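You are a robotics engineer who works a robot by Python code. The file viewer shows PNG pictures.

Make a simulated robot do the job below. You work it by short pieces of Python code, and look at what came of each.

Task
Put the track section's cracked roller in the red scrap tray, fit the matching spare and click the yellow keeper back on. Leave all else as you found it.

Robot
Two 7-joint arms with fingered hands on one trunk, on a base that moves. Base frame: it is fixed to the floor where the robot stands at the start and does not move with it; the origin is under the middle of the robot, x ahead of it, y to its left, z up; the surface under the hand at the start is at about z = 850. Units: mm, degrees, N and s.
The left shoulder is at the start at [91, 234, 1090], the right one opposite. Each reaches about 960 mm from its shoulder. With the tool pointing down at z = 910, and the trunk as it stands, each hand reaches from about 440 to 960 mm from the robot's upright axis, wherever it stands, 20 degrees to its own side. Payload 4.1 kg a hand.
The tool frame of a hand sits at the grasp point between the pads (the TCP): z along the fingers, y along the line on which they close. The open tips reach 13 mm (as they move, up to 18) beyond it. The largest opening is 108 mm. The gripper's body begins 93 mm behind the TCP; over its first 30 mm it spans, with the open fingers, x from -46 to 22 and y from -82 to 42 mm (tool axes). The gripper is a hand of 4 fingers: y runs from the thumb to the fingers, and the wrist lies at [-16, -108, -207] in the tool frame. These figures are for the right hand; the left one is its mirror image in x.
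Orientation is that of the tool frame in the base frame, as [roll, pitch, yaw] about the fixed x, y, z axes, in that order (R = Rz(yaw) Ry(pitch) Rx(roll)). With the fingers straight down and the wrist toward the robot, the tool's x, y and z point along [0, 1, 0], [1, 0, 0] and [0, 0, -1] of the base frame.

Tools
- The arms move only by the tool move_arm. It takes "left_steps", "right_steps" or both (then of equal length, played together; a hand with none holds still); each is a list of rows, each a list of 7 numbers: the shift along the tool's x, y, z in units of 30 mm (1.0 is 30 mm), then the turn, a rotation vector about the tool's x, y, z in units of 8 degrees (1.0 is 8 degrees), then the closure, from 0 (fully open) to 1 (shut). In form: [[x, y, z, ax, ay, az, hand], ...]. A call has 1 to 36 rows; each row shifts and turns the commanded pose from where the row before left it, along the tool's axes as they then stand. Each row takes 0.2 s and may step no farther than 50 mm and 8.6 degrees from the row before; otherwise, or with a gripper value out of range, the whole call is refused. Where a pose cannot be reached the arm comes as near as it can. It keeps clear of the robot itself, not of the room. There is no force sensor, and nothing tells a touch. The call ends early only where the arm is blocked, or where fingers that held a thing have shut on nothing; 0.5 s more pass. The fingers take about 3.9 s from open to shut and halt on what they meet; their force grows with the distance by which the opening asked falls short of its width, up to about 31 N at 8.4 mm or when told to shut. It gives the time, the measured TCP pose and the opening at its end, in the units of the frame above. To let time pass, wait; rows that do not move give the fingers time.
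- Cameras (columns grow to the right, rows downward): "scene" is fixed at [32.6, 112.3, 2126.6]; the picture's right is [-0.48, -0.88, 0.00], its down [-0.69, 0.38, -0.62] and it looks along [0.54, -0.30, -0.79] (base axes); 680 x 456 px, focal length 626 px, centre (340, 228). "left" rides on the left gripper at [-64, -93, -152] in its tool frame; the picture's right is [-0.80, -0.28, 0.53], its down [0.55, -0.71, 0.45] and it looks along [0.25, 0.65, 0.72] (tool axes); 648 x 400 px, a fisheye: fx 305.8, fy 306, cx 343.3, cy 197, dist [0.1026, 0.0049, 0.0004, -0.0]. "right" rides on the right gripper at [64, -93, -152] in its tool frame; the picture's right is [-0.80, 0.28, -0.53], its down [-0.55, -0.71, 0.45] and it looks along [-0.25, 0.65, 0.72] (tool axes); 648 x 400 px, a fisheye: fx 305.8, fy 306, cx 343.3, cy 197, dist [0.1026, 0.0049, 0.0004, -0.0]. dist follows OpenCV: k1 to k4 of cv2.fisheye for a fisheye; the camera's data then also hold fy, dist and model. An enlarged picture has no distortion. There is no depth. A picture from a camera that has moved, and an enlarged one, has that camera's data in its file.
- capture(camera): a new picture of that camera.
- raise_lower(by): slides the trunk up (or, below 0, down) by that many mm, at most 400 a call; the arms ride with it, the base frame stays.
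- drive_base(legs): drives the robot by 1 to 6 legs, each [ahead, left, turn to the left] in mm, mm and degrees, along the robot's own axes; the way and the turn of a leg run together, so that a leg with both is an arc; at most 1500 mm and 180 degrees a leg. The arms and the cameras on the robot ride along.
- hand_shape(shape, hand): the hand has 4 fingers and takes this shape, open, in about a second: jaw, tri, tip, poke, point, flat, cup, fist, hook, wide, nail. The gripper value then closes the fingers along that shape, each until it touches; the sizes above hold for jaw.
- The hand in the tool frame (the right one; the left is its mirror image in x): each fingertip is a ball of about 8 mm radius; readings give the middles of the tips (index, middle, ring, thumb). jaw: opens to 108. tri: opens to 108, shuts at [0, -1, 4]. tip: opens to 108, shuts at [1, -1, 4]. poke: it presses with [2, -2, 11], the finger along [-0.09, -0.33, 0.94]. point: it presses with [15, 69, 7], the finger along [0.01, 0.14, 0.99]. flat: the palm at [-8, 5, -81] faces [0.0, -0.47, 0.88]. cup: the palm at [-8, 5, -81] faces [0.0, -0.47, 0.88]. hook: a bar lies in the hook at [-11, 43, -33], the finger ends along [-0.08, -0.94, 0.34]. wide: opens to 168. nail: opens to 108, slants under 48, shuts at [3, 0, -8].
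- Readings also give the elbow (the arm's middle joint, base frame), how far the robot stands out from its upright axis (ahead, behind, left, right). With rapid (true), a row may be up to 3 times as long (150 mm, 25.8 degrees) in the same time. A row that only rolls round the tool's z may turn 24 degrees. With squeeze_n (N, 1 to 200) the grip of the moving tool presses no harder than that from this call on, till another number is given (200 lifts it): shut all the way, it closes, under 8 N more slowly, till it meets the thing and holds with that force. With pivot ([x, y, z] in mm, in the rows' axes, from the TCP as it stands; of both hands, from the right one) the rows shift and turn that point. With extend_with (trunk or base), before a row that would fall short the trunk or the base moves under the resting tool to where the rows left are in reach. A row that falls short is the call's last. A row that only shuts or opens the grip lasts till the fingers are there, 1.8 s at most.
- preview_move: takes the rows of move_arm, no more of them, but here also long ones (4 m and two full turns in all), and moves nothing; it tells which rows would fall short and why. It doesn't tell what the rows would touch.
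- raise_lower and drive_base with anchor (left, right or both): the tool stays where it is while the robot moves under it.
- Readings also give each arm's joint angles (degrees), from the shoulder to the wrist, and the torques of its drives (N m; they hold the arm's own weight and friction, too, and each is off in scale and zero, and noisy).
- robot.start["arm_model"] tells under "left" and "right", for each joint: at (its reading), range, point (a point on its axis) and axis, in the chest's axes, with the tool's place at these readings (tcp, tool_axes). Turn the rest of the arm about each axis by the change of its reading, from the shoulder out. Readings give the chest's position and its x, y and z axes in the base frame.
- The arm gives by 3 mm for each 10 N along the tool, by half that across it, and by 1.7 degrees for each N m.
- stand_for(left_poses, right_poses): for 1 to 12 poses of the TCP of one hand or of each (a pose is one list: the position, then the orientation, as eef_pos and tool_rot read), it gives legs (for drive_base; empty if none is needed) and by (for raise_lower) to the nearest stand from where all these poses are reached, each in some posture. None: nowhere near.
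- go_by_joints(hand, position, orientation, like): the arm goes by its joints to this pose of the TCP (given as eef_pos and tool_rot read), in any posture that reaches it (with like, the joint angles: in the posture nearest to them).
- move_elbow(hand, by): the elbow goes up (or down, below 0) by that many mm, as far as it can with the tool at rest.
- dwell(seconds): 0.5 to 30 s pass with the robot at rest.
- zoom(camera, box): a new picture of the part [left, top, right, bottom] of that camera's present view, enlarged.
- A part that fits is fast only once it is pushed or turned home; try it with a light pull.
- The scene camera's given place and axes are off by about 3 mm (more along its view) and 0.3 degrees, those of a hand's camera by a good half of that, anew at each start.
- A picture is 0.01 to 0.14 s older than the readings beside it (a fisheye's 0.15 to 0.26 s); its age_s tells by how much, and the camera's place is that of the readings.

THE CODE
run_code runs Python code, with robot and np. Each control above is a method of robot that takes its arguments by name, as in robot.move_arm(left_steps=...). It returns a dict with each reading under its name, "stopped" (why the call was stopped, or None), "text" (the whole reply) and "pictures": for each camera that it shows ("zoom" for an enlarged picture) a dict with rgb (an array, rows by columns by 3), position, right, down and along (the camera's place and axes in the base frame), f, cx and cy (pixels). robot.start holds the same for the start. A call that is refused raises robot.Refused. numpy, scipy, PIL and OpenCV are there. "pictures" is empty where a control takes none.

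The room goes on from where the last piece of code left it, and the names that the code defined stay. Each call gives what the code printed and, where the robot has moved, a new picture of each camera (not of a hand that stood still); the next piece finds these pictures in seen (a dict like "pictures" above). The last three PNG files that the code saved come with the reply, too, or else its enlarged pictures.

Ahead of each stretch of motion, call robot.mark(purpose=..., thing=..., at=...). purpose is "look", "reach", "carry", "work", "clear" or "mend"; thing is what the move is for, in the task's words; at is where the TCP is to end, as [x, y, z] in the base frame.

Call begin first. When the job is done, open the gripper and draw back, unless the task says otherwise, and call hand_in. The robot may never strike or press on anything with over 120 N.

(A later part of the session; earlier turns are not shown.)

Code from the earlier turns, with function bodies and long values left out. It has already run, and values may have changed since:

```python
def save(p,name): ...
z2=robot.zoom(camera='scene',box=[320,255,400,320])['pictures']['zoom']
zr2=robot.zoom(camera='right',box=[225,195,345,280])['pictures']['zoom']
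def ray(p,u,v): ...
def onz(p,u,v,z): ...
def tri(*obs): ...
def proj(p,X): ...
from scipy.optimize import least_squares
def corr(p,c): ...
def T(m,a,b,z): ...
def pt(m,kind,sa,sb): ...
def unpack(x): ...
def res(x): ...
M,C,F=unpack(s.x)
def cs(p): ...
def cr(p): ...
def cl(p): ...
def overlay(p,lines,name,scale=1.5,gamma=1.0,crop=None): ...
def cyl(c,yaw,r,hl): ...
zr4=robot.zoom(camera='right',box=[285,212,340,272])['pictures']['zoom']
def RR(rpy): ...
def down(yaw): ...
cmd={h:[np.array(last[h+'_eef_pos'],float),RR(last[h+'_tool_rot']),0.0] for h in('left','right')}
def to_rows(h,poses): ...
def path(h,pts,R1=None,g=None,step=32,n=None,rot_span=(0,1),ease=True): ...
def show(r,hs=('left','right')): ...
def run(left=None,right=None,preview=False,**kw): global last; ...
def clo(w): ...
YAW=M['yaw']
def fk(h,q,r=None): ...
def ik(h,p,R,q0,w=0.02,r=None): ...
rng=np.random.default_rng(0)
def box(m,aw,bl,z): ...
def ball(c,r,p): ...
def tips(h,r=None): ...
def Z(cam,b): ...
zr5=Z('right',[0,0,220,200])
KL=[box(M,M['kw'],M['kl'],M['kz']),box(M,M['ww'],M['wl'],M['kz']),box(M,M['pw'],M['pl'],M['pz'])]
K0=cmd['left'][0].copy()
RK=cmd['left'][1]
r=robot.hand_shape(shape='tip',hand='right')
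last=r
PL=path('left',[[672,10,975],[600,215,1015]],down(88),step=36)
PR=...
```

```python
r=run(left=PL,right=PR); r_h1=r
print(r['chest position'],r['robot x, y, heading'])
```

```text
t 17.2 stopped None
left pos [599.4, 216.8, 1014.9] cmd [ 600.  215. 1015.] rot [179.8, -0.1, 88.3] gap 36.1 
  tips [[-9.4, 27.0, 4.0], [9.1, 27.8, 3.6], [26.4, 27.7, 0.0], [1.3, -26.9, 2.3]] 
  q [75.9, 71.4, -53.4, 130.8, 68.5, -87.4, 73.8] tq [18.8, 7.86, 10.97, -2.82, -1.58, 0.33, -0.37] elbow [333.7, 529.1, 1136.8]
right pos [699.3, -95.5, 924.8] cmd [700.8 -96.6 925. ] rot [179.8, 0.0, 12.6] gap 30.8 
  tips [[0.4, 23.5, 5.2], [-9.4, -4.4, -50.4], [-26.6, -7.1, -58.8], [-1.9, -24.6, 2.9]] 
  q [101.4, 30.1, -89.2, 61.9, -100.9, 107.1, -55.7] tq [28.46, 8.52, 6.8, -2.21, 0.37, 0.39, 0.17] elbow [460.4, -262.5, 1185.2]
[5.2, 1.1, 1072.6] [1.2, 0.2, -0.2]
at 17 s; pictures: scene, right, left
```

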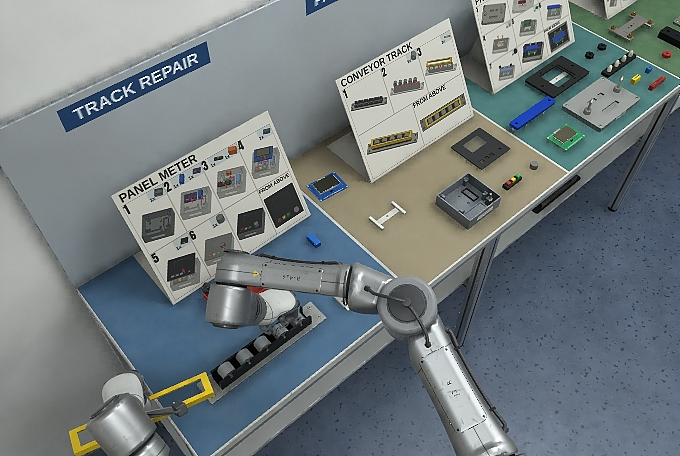

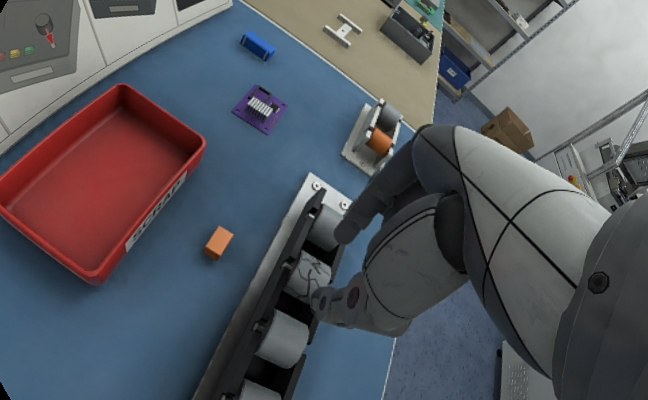

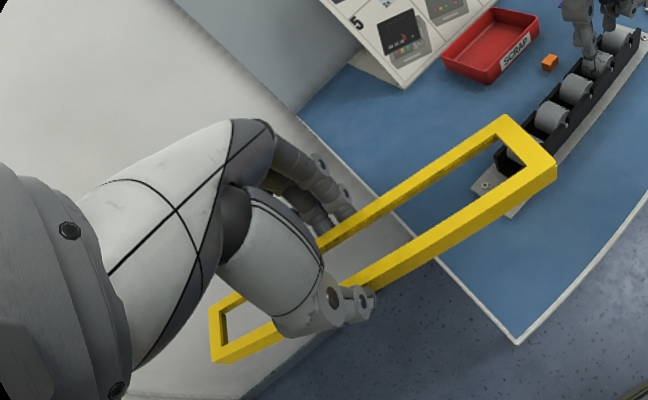

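```python
RL=[]
for i in range(-2,3): RL+=cyl(T(M,0,48*i,881.3),M['yaw'],16,12.2)
zr8=Z('right',[235,165,405,375]); zs8=Z('scene',[245,290,325,360]); zl8=Z('left',[545,0,645,110])
tp=tips('right')
overlay(zr8,RL+[KL[2]]+[ball(t,8,zr8) for t in tp[[0,3]]],'a.png',gamma=.7)
overlay(cs(zs8),RL+[KL[2]]+[ball(t,8,zs8) for t in tp[[0,3]]],'b.png',gamma=.7)
overlay(zl8,RL+[KL[2]]+[ball(t,8,zl8) for t in tp[[0,3]]],'c.png',gamma=.7)
zr8h=Z('right',[335,92,415,182])
```

```text
at 17 s; pictures: a.png, b.png, c.png
```

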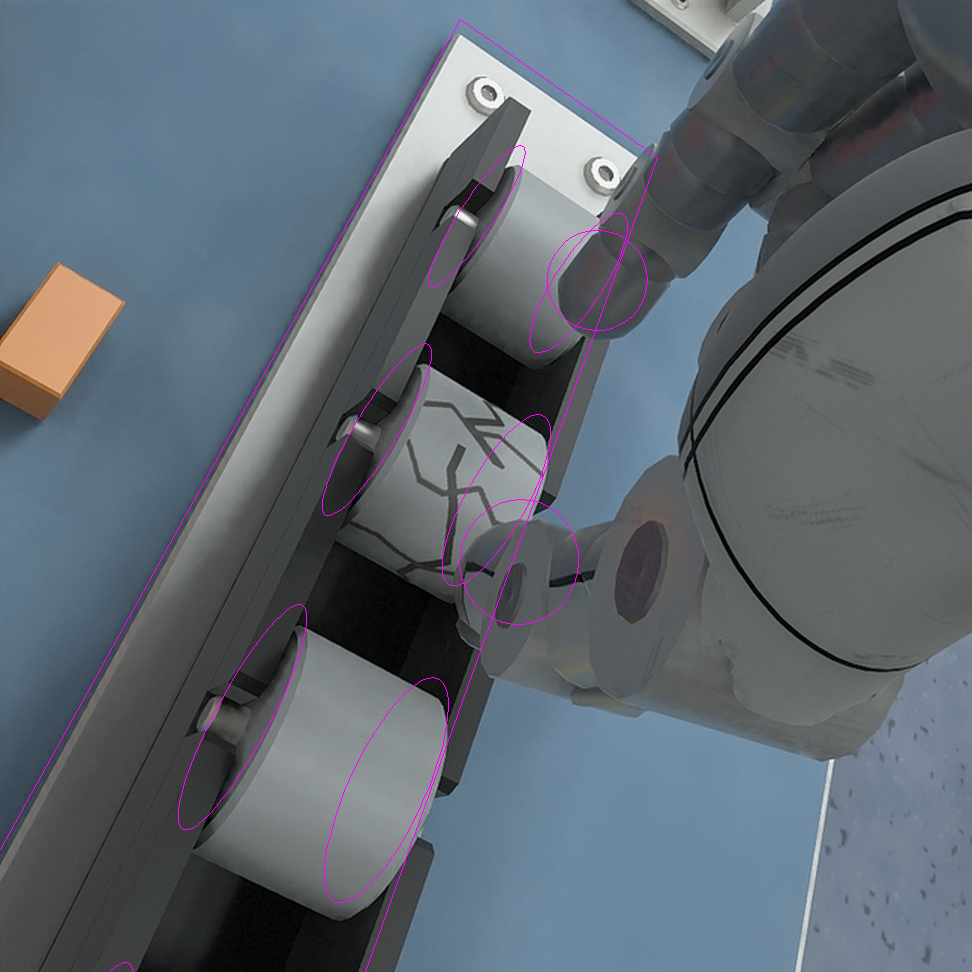

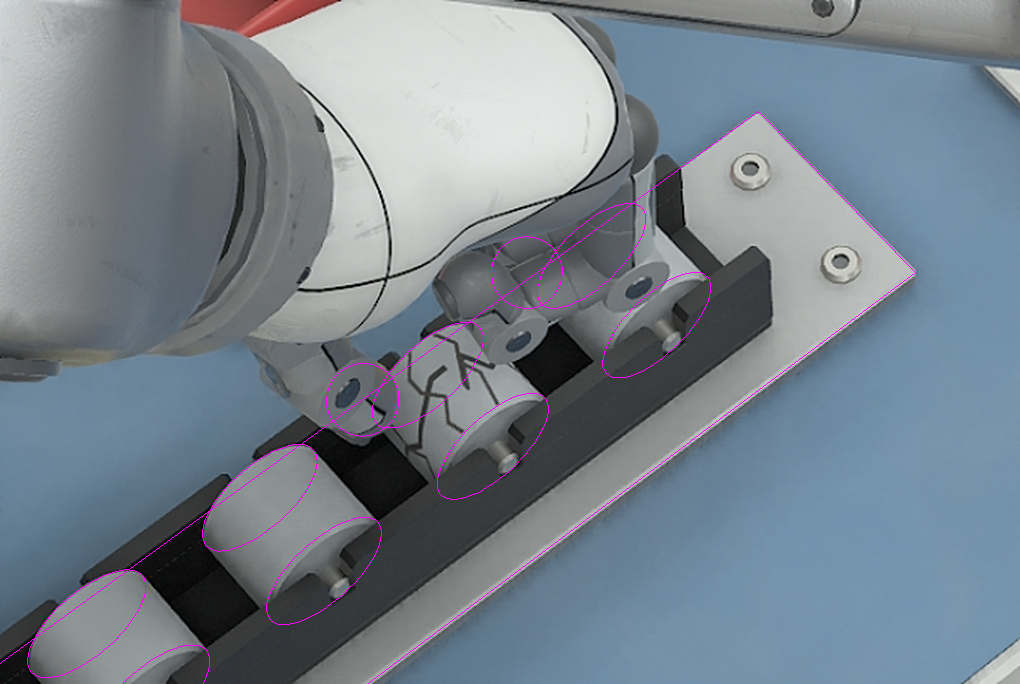

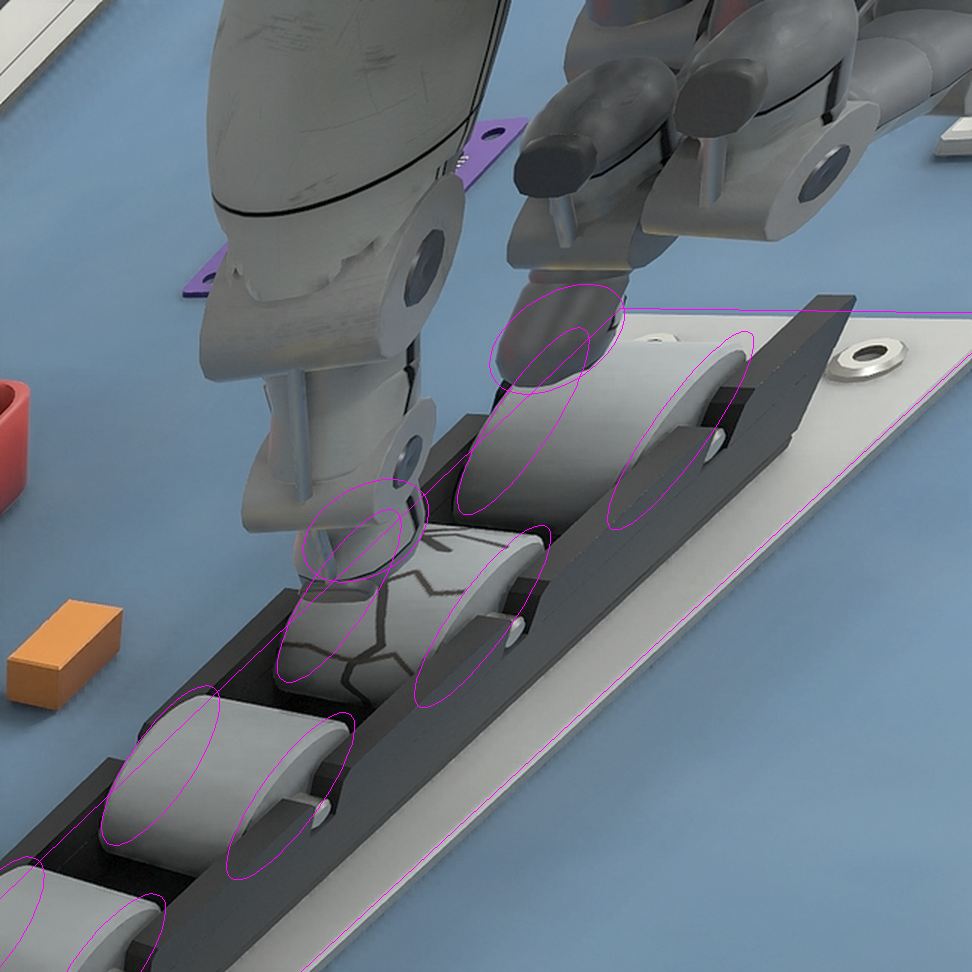

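```python
def toT(X):
    t=np.radians(M['yaw']); d=np.array(X)-[M['cx'],M['cy'],0]; return np.array([d[0]*np.cos(t)+d[1]*np.sin(t),-d[0]*np.sin(t)+d[1]*np.cos(t),d[2]])
def pnp(p,pairs,sc=1.5,sp=2.5,sr=.3):
    def f(c): return np.r_[np.concatenate([(proj(corr(p,c),X)[0]-np.array(uv)/sc)/1.0 for X,uv in pairs]),c[:3]/sp,c[3:]/sr]
    s=least_squares(f,np.zeros(6)); print('corr',np.round(s.x,2).tolist(),'res',s.fun[:-6]); return s.x
# pin ends on the near side from the scene camera
for uv in [(671,341),(508,462),(339,588)]: print(toT(onz(cs(zs8),uv[0]/1.5,uv[1]/1.5,881.3)))
PA=19.3
c8=pnp(zr8,[(pt(M,'s',1,-1),(488,93)),(pt(M,'s',-1,-1),(605,174)),(pt(M,'p',1,-1),(461,36)),(T(M,PA,-96,881.3),(452,213)),(T(M,PA,-48,881.3),(346,425)),(T(M,PA,0,881.3),(209,713))])
c8l=pnp(zl8,[(pt(M,'s',-1,-1),(871,352)),(T(M,-PA,-96,881.3),(717,441)),(T(M,-PA,-48,881.3),(515,632)),(T(M,-PA,0,881.3),(321,813))])
A=corr(zr8,c8);B=corr(zl8,c8l)
for n,a,b in [('thumb knuckle far corner',(487,678),(243,527)),('thumb 2nd knuckle far corner',(610,694),(203,378)),('thumb tip nail far corner',(462,632),(300,596)),('index tip',(603,292),(556,338))]:
    X,e=tri((A,a[0]/1.5,a[1]/1.5),(B,b[0]/1.5,b[1]/1.5)); print(n,toT(X),e)
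X,e=tri((cs(zs8),347/1.5,393/1.5),(B,408/1.5,458/1.5)); print('thumb joint near',toT(X),e)
print([toT(t) for t in tp], toT(cmd['right'][0]))
save(zr8h,'d.png')
```

```text
[-17.7 -95.9 881.3]
[-17.7 -48.2 881.3]
[-17.9   0.  881.3]
corr [4.03, 0.12, 0.77, -0.42, 0.14, -0.35] res [ 2.1  1.   2.1  0.2 -1.2 -0.8 -2.7 -0.2  0.1  0.4  0.1 -0.5]
corr [-1.58, -2.57, -0.27, 0.04, -0.09, 0.21] res [-1.5 -0.8  1.4  1.3  0.9 -0.6 -0.7  0.1]
thumb knuckle far corner [  4.4  -3.4 937.9] [0.9, 0.9]
thumb 2nd knuckle far corner [  7.8   5.3 972.6] [0.5, 0.5]
thumb tip nail far corner [ -0.1 -15.2 914.1] [0.5, 0.5]
index tip [ -0.8 -72.2 919.2] [0.3, 0.3]
thumb joint near [-12.2 -14.3 945.2] [0.6, 0.6]
[array([ -0.7, -70.2, 919.7]), array([-10.7, -42.1, 975.2]), array([-27.9, -39.5, 983.6]), array([ -3.3, -22.1, 921.8])] [  0. -48. 925.]
at 17 s; pictures: d.png
```

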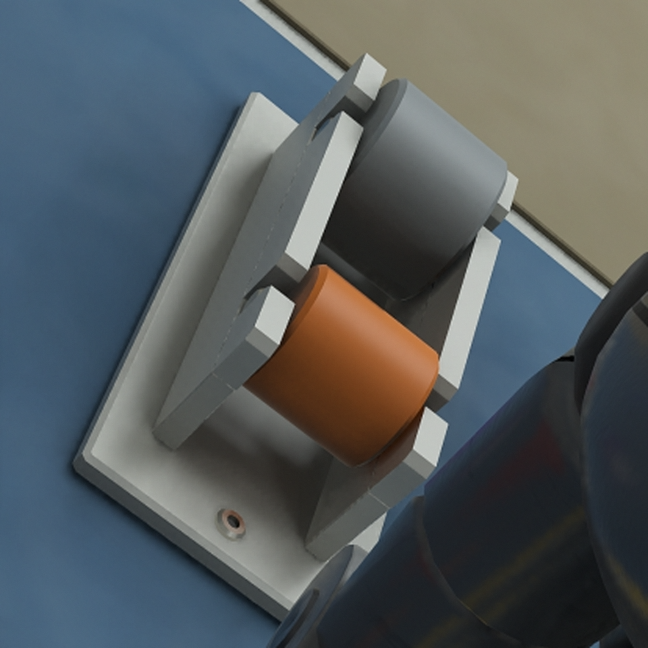

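```python
PA=17.8
c8=pnp(zr8,[(pt(M,'s',1,-1),(488,93)),(pt(M,'s',-1,-1),(605,174)),(pt(M,'p',1,-1),(461,36)),(T(M,PA,-96,881.3),(452,213)),(T(M,PA,-48,881.3),(346,425)),(T(M,PA,0,881.3),(209,713))])
c8l=pnp(zl8,[(pt(M,'s',-1,-1),(871,352)),(T(M,-PA,-96,881.3),(717,441)),(T(M,-PA,-48,881.3),(515,632)),(T(M,-PA,0,881.3),(321,813))])
A=corr(Z('right',[290,205,390,335]),c8); B=corr(Z('left',[575,12,625,70]),c8l); S=cs(Z('scene',[258,302,298,335]))
tpc=cmd['right'][0]+cmd['right'][1].apply(last['right_fingertips'])
for p,n in((A,'a.png'),(B,'b.png'),(S,'c.png')): overlay(p,[ball(t,8,p) for t in tpc[[0,3]]],n,gamma=.7)
```

```text
corr [1.33, -0.19, 1.09, -0.34, -0.07, 0.09] res [ 1.2  0.3  1.2 -0.  -1.8 -1.4 -1.   0.9  0.9  0.9 -0.4 -0.8]
corr [1.84, -0.36, -0.2, -0.06, 0.01, -0.19] res [ 0.9 -0.3 -1.1  1.2  0.2 -0.9  0.1 -0.1]
at 17 s; pictures: a.png, b.png, c.png
```

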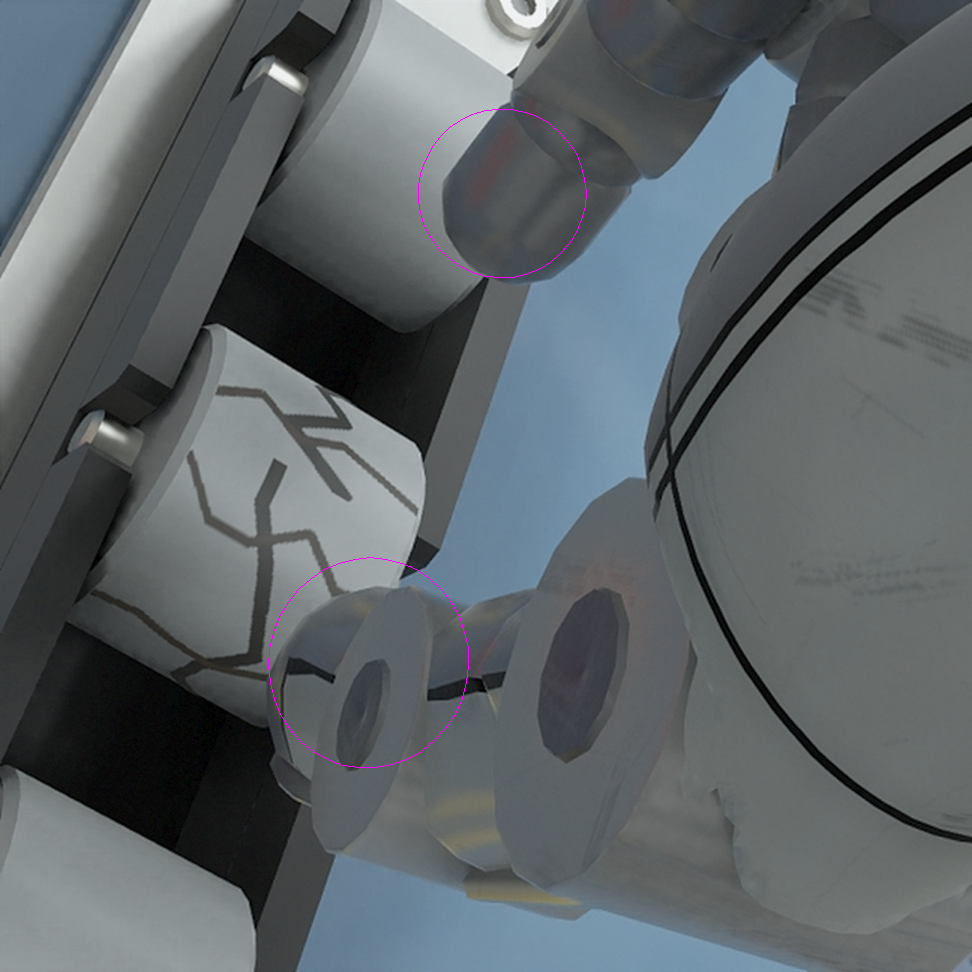

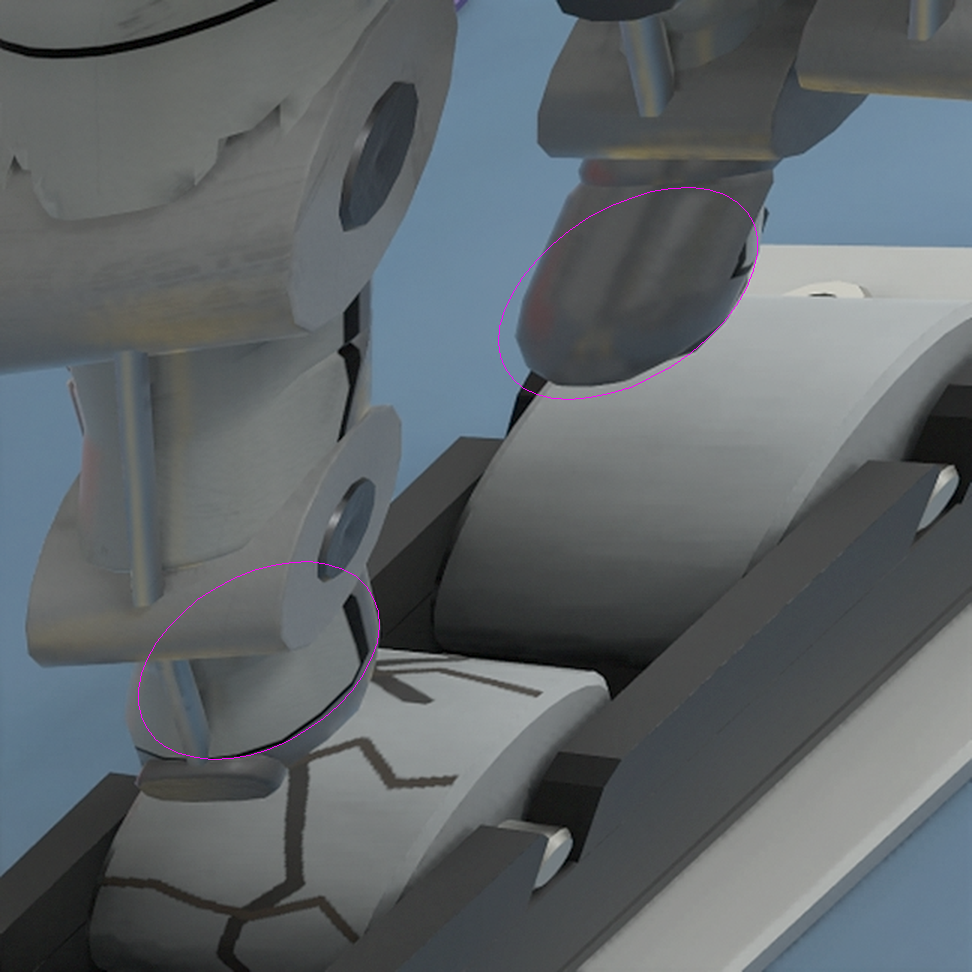

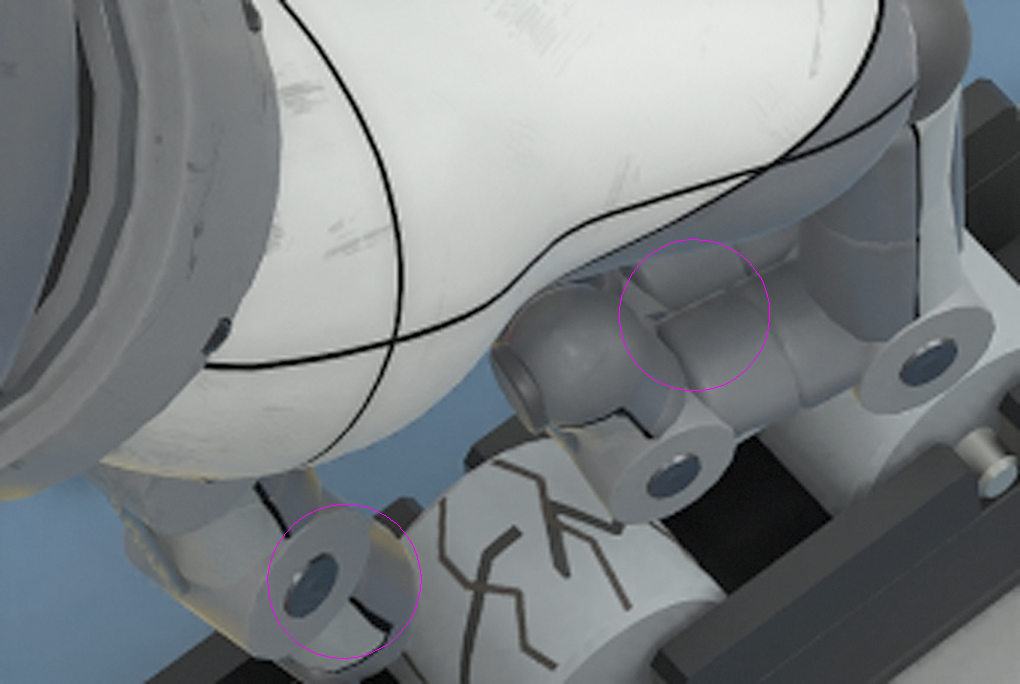

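```python
def t15(*o): 
    X,e=tri(*[(p,u/1.5,v/1.5) for p,u,v in o]); return toT(X),e
print('nail far',t15((A,272,762),(B,138,785)))
print('nail mid',t15((A,300,800),(B,200,798)))
print('knuckle far',t15((A,330,852),(B,30,660)))
print('knuckle near',t15((S,262,668),(B,285,648)))
print('joint near',t15((S,310,585),(B,347,528)))
print('index centre',t15((A,515,212),(B,625,305)))
print('thumb centre',t15((A,362,685),(B,252,675),(S,340,600)))
def ona(p,u,v,a):
    o,d=ray(p,u/1.5,v/1.5); o1=toT(o); d1=toT(o+d)-o1; return o1+d1*(a-o1[0])/d1[0]
print('joint far',ona(A,363,713,7))
print([toT(t) for t in tpc[[0,3]]])
for uv in [(618,762),(600,795),(578,858),(530,895),(545,835),(480,828),(555,757)]: print(uv,ona(B,*uv,-18.7))
```

```text
nail far (array([  0.7, -14.7, 916. ]), [0.3, 0.3])
nail mid (array([ -3.9, -14.5, 914.6]), [0.6, 0.6])
knuckle far (array([  4. ,  -1.9, 940.3]), [0.4, 0.4])
knuckle near (array([-12.9,  -6.3, 939.6]), [0.3, 0.3])
joint near (array([-10.9, -14.7, 944. ]), [0.1, 0.1])
index centre (array([ -0.9, -69.4, 920.9]), [0.2, 0.2])
thumb centre (array([ -2.6, -22. , 921.4]), [0.4, 0.5, 0.5])
joint far [  7.   -9.5 945.4]
[array([  0.4, -71.5, 919.8]), array([ -1.9, -23.4, 922.1])]
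(618, 762) [-18.7 -51.7 889.3]
(600, 795) [-18.7 -50.5 886.6]
(578, 858) [-18.7 -50.4 879.1]
(530, 895) [-18.7 -43.8 880.6]
(545, 835) [-18.7 -43.  888.6]
(480, 828) [-18.7 -31.3 899.9]
(555, 757) [-18.7 -40.3 899.9]
at 17 s; pictures: none, as the robot has not moved
```

```python
G0=T(M,1.6,-49.8,890)
r=run(right=path('right',[T(M,1.6,-49.8,906),G0],n=6,R1=down(YAW-0.3))); r_h2=r
zr9=Z('right',[235,135,415,375]); zs9=Z('scene',[255,295,320,352]); zl9=Z('left',[555,10,645,110])
tp=tips('right'); print([toT(t) for t in tp[[0,3]]])
overlay(zr9,RL+[KL[2]]+[ball(t,8,zr9) for t in tp[[0,3]]],'a.png',gamma=.7)
overlay(cs(zs9),RL+[KL[2]]+[ball(t,8,zs9) for t in tp[[0,3]]],'b.png',gamma=.7)
overlay(corr(zl9,c8l),RL+[KL[2]]+[ball(t,8,zl9) for t in tp[[0,3]]],'c.png',gamma=.7)
```

```text
t 19.0 stopped None
right pos [701.5, -99.0, 890.6] cmd [702.7 -98.  890. ] rot [179.8, 0.0, 12.0] gap 30.7 
  tips [[0.4, 23.5, 5.2], [-9.4, -4.4, -50.4], [-26.6, -7.1, -58.8], [-1.9, -24.6, 2.9]] 
  q [100.6, 28.9, -94.0, 61.4, -98.7, 102.9, -53.8] tq [27.27, 9.1, 5.82, -2.49, 0.28, 0.45, 0.23] elbow [467.0, -252.8, 1174.5]
[array([  0.5, -74. , 885.5]), array([ -1.6, -25.9, 887.6])]
at 19 s; pictures: scene, right, a.png, b.png, c.png
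```

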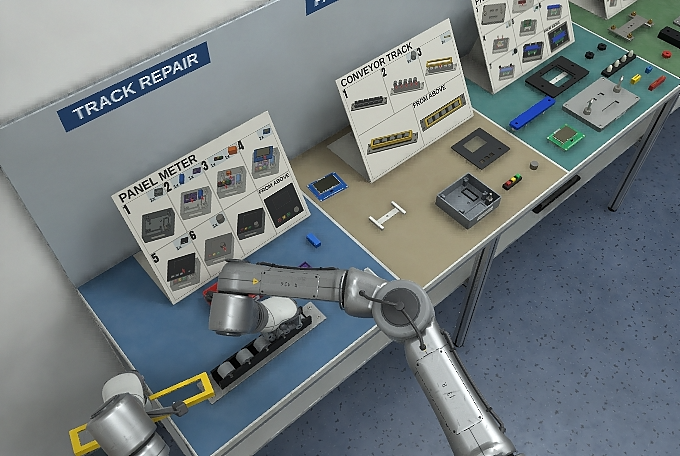

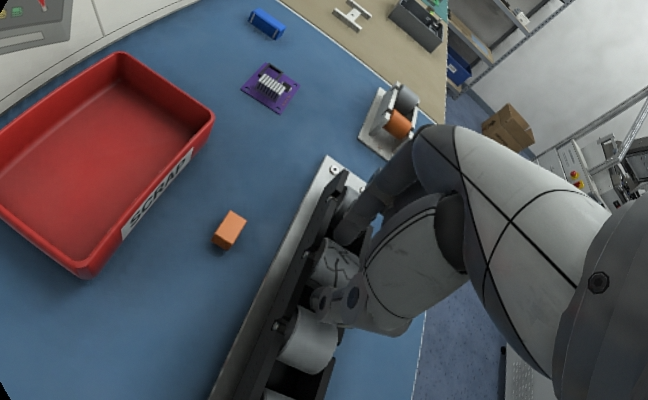

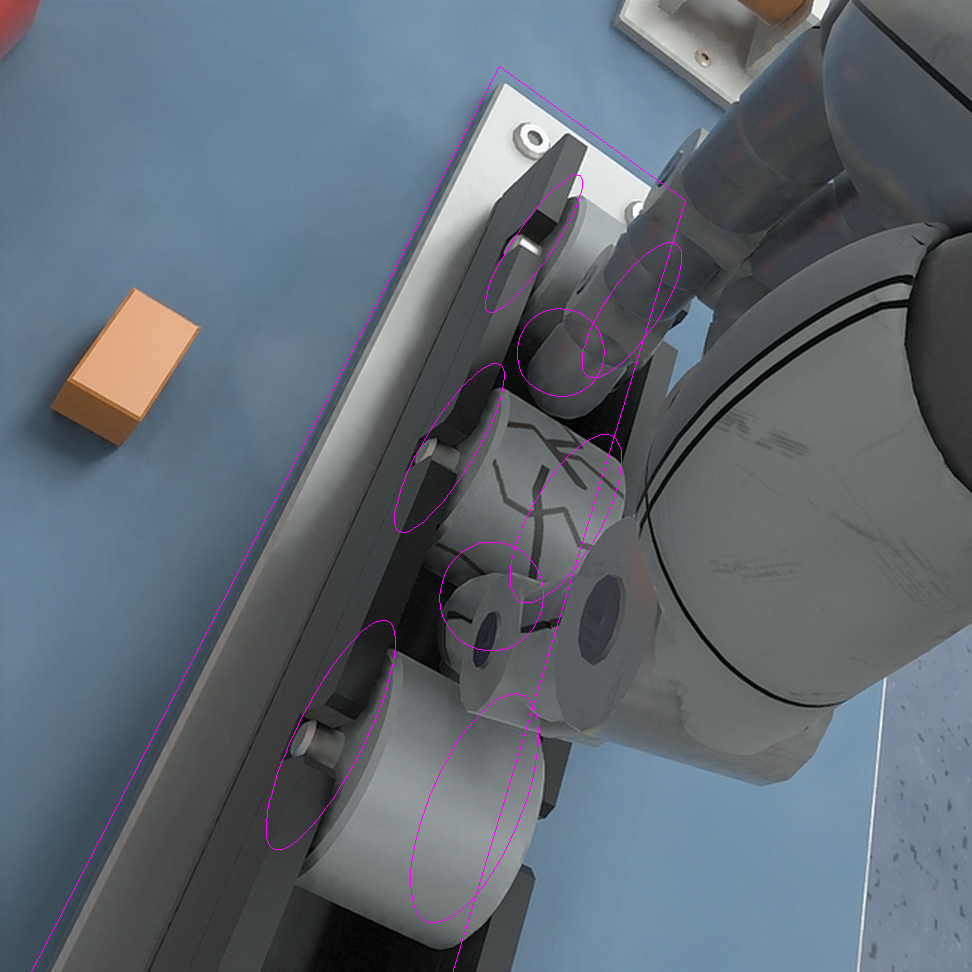

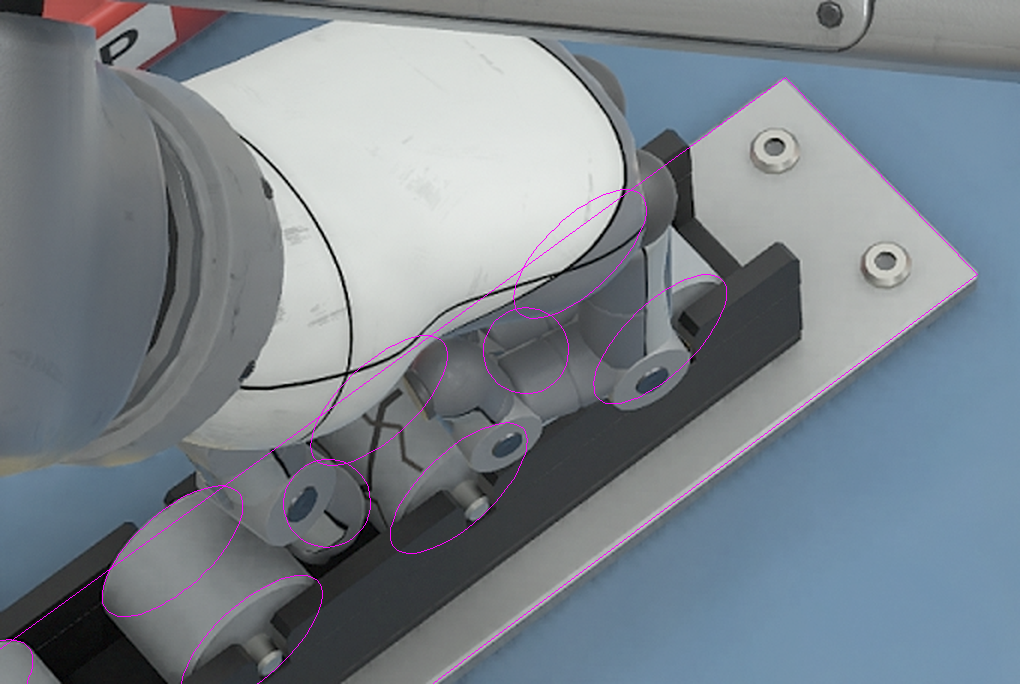

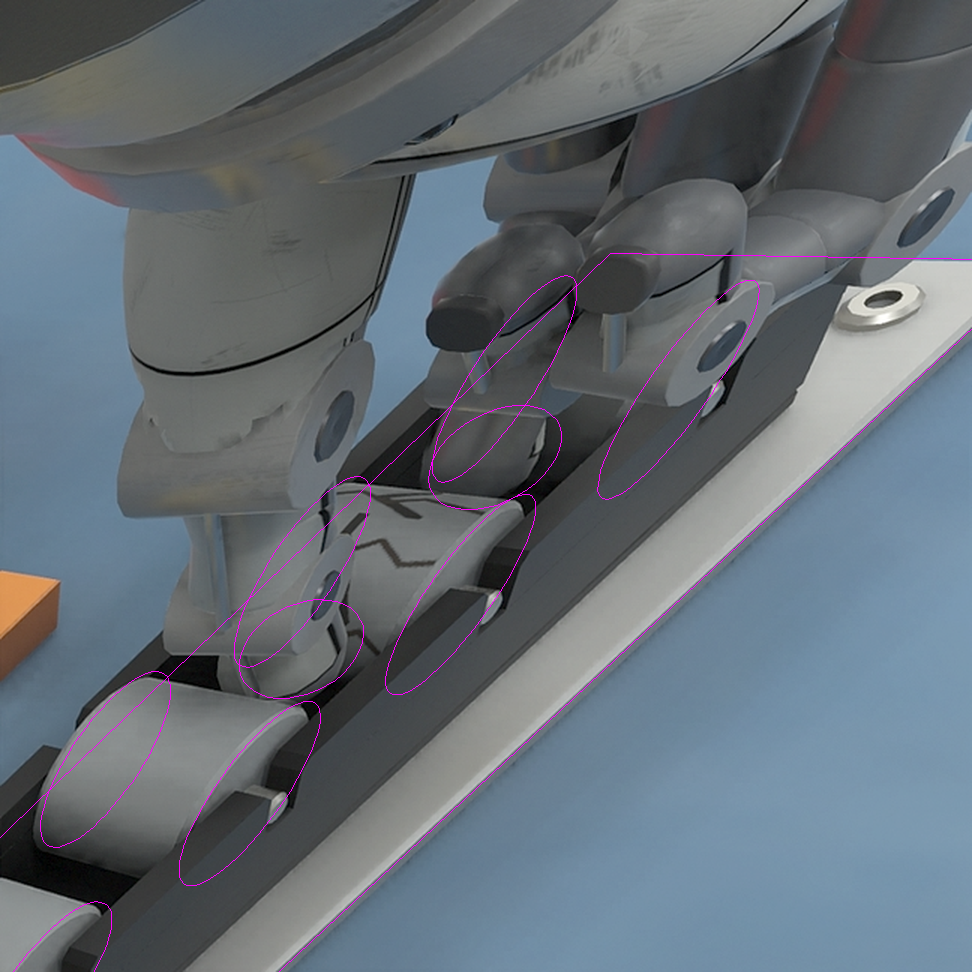

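```python
RG=cmd['right'][1]
r=run(right=[(G0,RG,1.0)],squeeze_n=12); r_g1=r
BX=[275,190,395,345]
zr10=Z('right',BX); zl10=Z('left',[555,10,645,110]); zr10b=Z('right',[235,135,415,375]); zs10=Z('scene',[255,295,320,352])
robot.mark(purpose='carry',thing='cracked roller',at=[845.,-58.,882.])
r=run(right=[(G0+[0,0,dz],RG,1.0) for dz in (3,8,15,24,35,46)]); r_g2=r
zr11=Z('right',BX); zl11=Z('left',[545,0,645,110])
overlay(zr10,[],'a.png',gamma=.7);overlay(zr11,[],'b.png',gamma=.7);overlay(zl11,[],'c.png',gamma=.7)
```

```text
t 20.4 stopped None
right pos [699.5, -98.6, 890.5] cmd [702.7 -98.  890. ] rot [179.8, 0.0, 12.0] gap 23.4 
  tips [[0.5, 19.0, 4.1], [-8.2, -4.1, -56.9], [-27.4, -6.8, -64.3], [-0.7, -20.5, 3.4]] 
  q [100.6, 29.0, -94.0, 61.5, -98.6, 102.9, -53.7] tq [27.89, 8.34, 5.81, -2.91, 0.01, 0.42, 0.21] elbow [468.2, -256.5, 1177.1]
t 22.1 stopped None
right pos [700.6, -97.8, 936.3] cmd [702.7 -98.  936. ] rot [179.8, 0.0, 12.0] gap 23.1 
  tips [[0.5, 19.0, 4.1], [-9.0, -2.9, -63.4], [-27.7, -5.2, -70.7], [-0.7, -20.5, 3.4]] 
  q [105.8, 30.0, -96.7, 60.9, -94.0, 103.6, -56.1] tq [27.41, 7.67, 5.17, -3.28, 0.22, 0.34, 0.22] elbow [458.0, -256.1, 1216.4]
at 22 s; pictures: scene, right, a.png, b.png, c.png
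```

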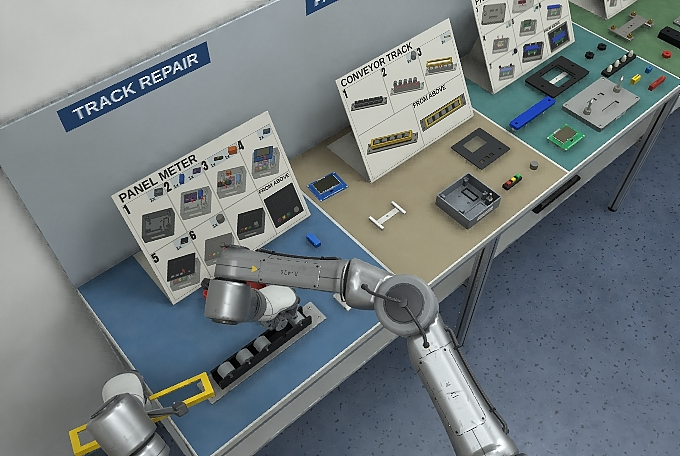

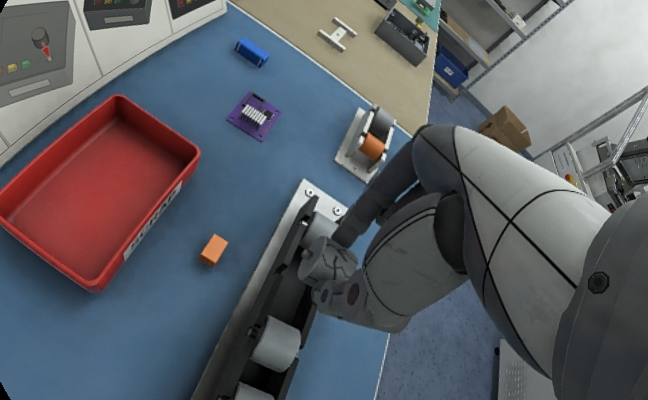

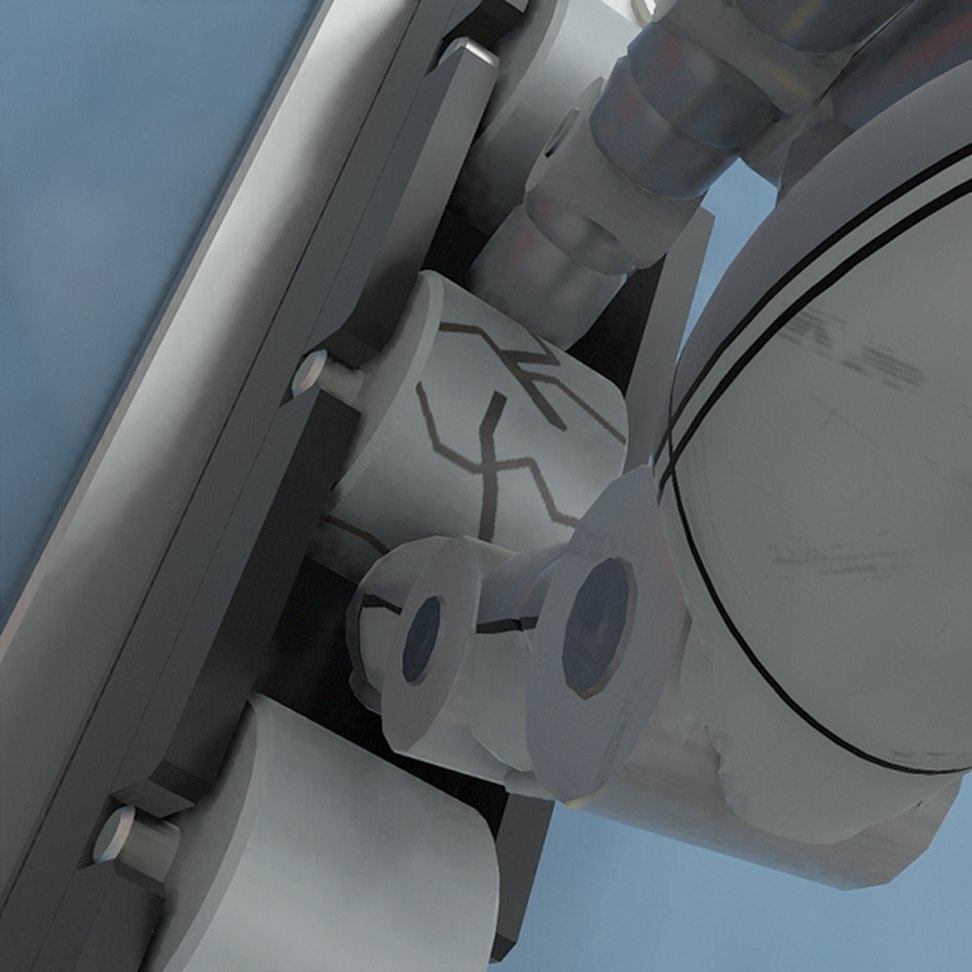

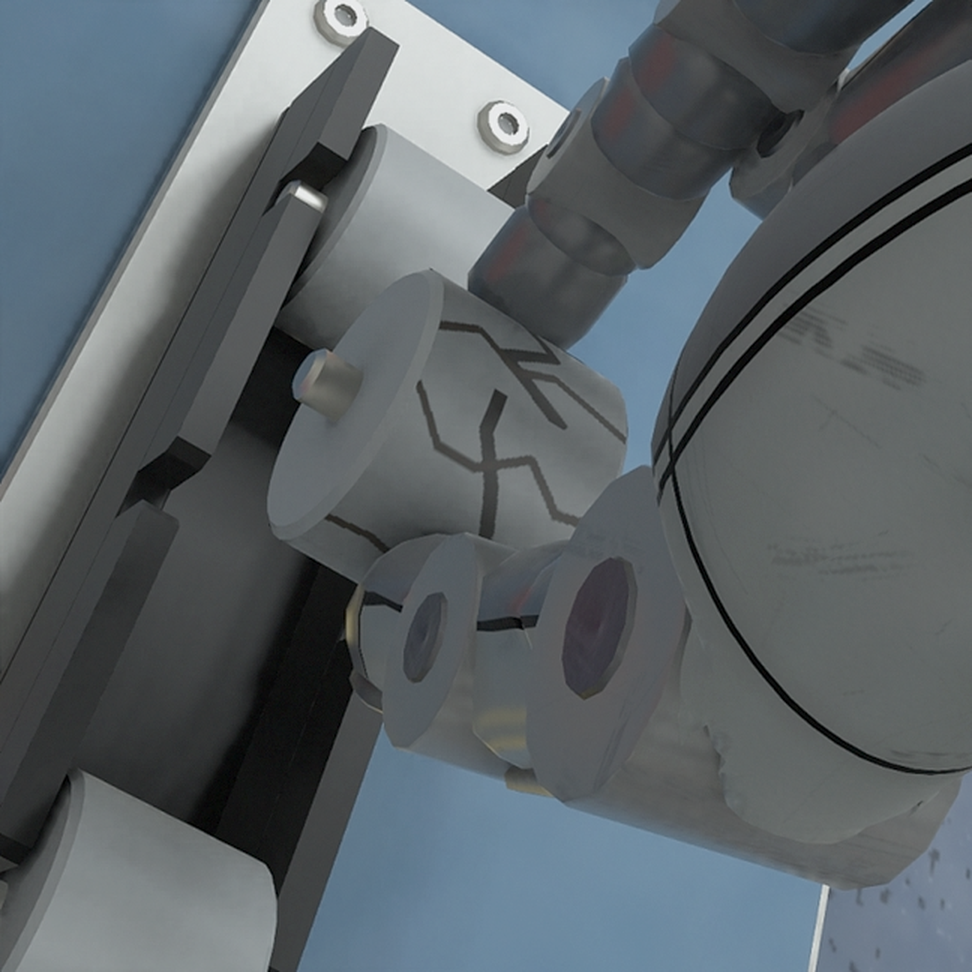

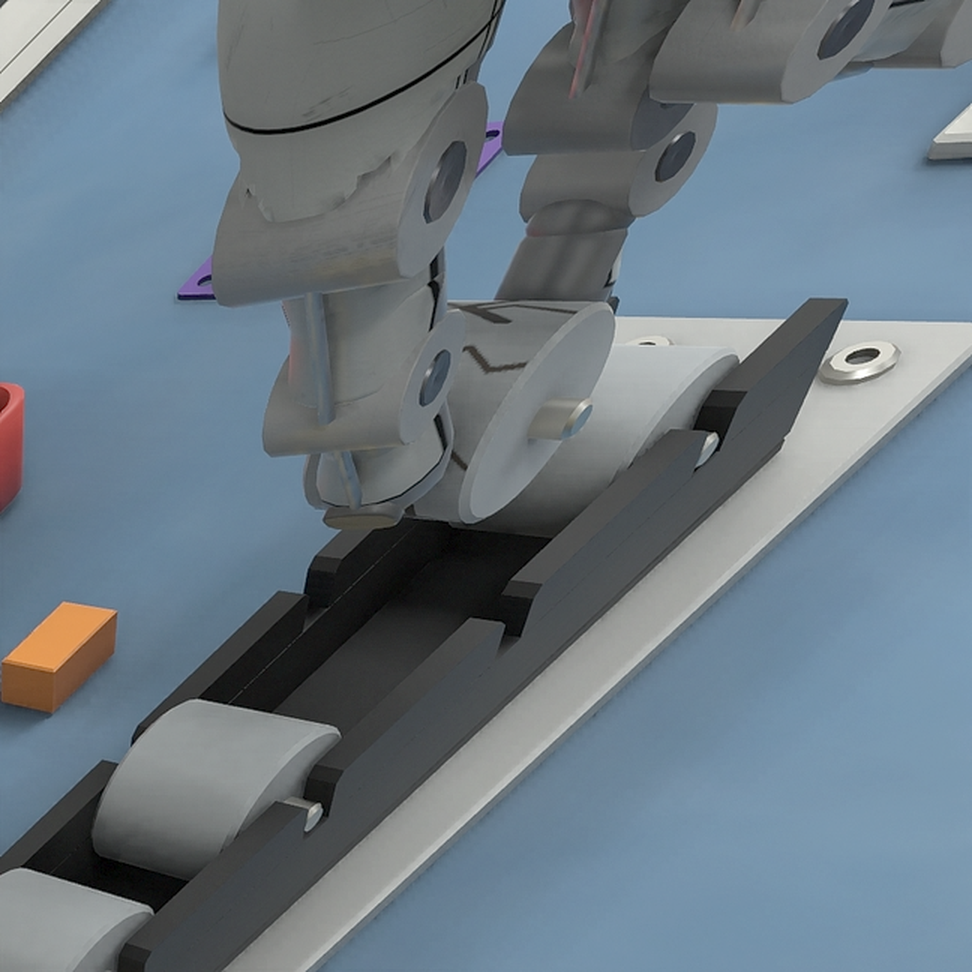

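```python
sc0=cs(robot.start['pictures']['scene'])
print('sign foot',onz(sc0,172,303,852),onz(sc0,311,214,852), 'sign top R',tri((sc0,268,111),(cr(zr5),673/1.5,181/1.5)))
H=corr(zr8h,c8)
print('screw',tri((H,233,522),(cr(zr2),134,251),(cs(z2),215,323)))
print('plate L far',tri((H,79,455),(cr(zr2),139,149),(cs(z2),148,285)))
print('plate R far',tri((H,254,92),(cr(zr2),554,310)))
print('far rail R top outer',tri((H,366,53),(cr(zr2),557,281),(cs(z2),394,87)))
a1=onz(cr(zr2),65,352,856.5);a2=onz(cr(zr2),523,502,856.5);print(a1,a2,np.degrees(np.arctan2(a2[0]-a1[0],a1[1]-a2[1])))
a1=onz(H,79,455,856.5);a2=onz(H,254,92,856.5);print(a1,a2,np.degrees(np.arctan2(a2[0]-a1[0],a1[1]-a2[1])))
a1=onz(cs(z2),268,305,889);a2=onz(cs(z2),469,154,889);print(a1,a2,np.degrees(np.arctan2(a2[0]-a1[0],a1[1]-a2[1])))
pin=onz(cr(zr4),297,423,881.3); print('near pin',pin)
HY=12.2
SP=pin+17.8*np.array([np.cos(np.radians(HY)),np.sin(np.radians(HY)),0]); print(SP)
SL=cyl(SP,HY,16,12.2)+cyl(SP,HY,2.5,17.8)
overlay(cr(zr4),SL,'a.png');overlay(H,SL,'b.png');overlay(cs(z2),SL,'c.png')
PT=path('right',[[780,-86,948],[846,-73,925],[853,-72,880.5]],down(58),rot_span=(0,.75),step=26)
run(right=PT,preview=True)
```

```text
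sign foot [910.2  89.7 852. ] [ 994.7 -324.2  852. ] sign top R (array([ 830.4, -139.6, 1250.6]), [123.6, 123.6])
screw (array([ 717.2, -265. ,  857.7]), [0.4, 0.3, 0.2])
plate L far (array([ 743.1, -253.1,  854.8]), [0.6, 0.5, 0.4])
plate R far (array([ 768. , -368.2,  856.2]), [0.6, 0.6])
far rail R top outer (array([ 756.1, -356.3,  885.2]), [0.9, 0.5, 0.7])
[ 687.5 -264.1  856.5] [ 713.3 -379.3  856.5] 12.603975793552467
[ 743.5 -251.5  856.5] [ 768.4 -368.4  856.5] 12.01643433565934
[ 697.8 -274.5  889. ] [ 717.1 -363.3  889. ] 12.256125339425603
near pin [ 713.9 -346.4  881.3]
[ 731.3 -342.6  881.3]
10 rows: every row is in reach
right fingertips at the last pose, as now bent (base frame): [[867.0, -81.0, 877.0], [843.0, -78.0, 944.0], [832.0, -92.0, 952.0], [832.0, -62.0, 878.0]]
at 22 s; pictures: scene, a.png, b.png, c.png
```

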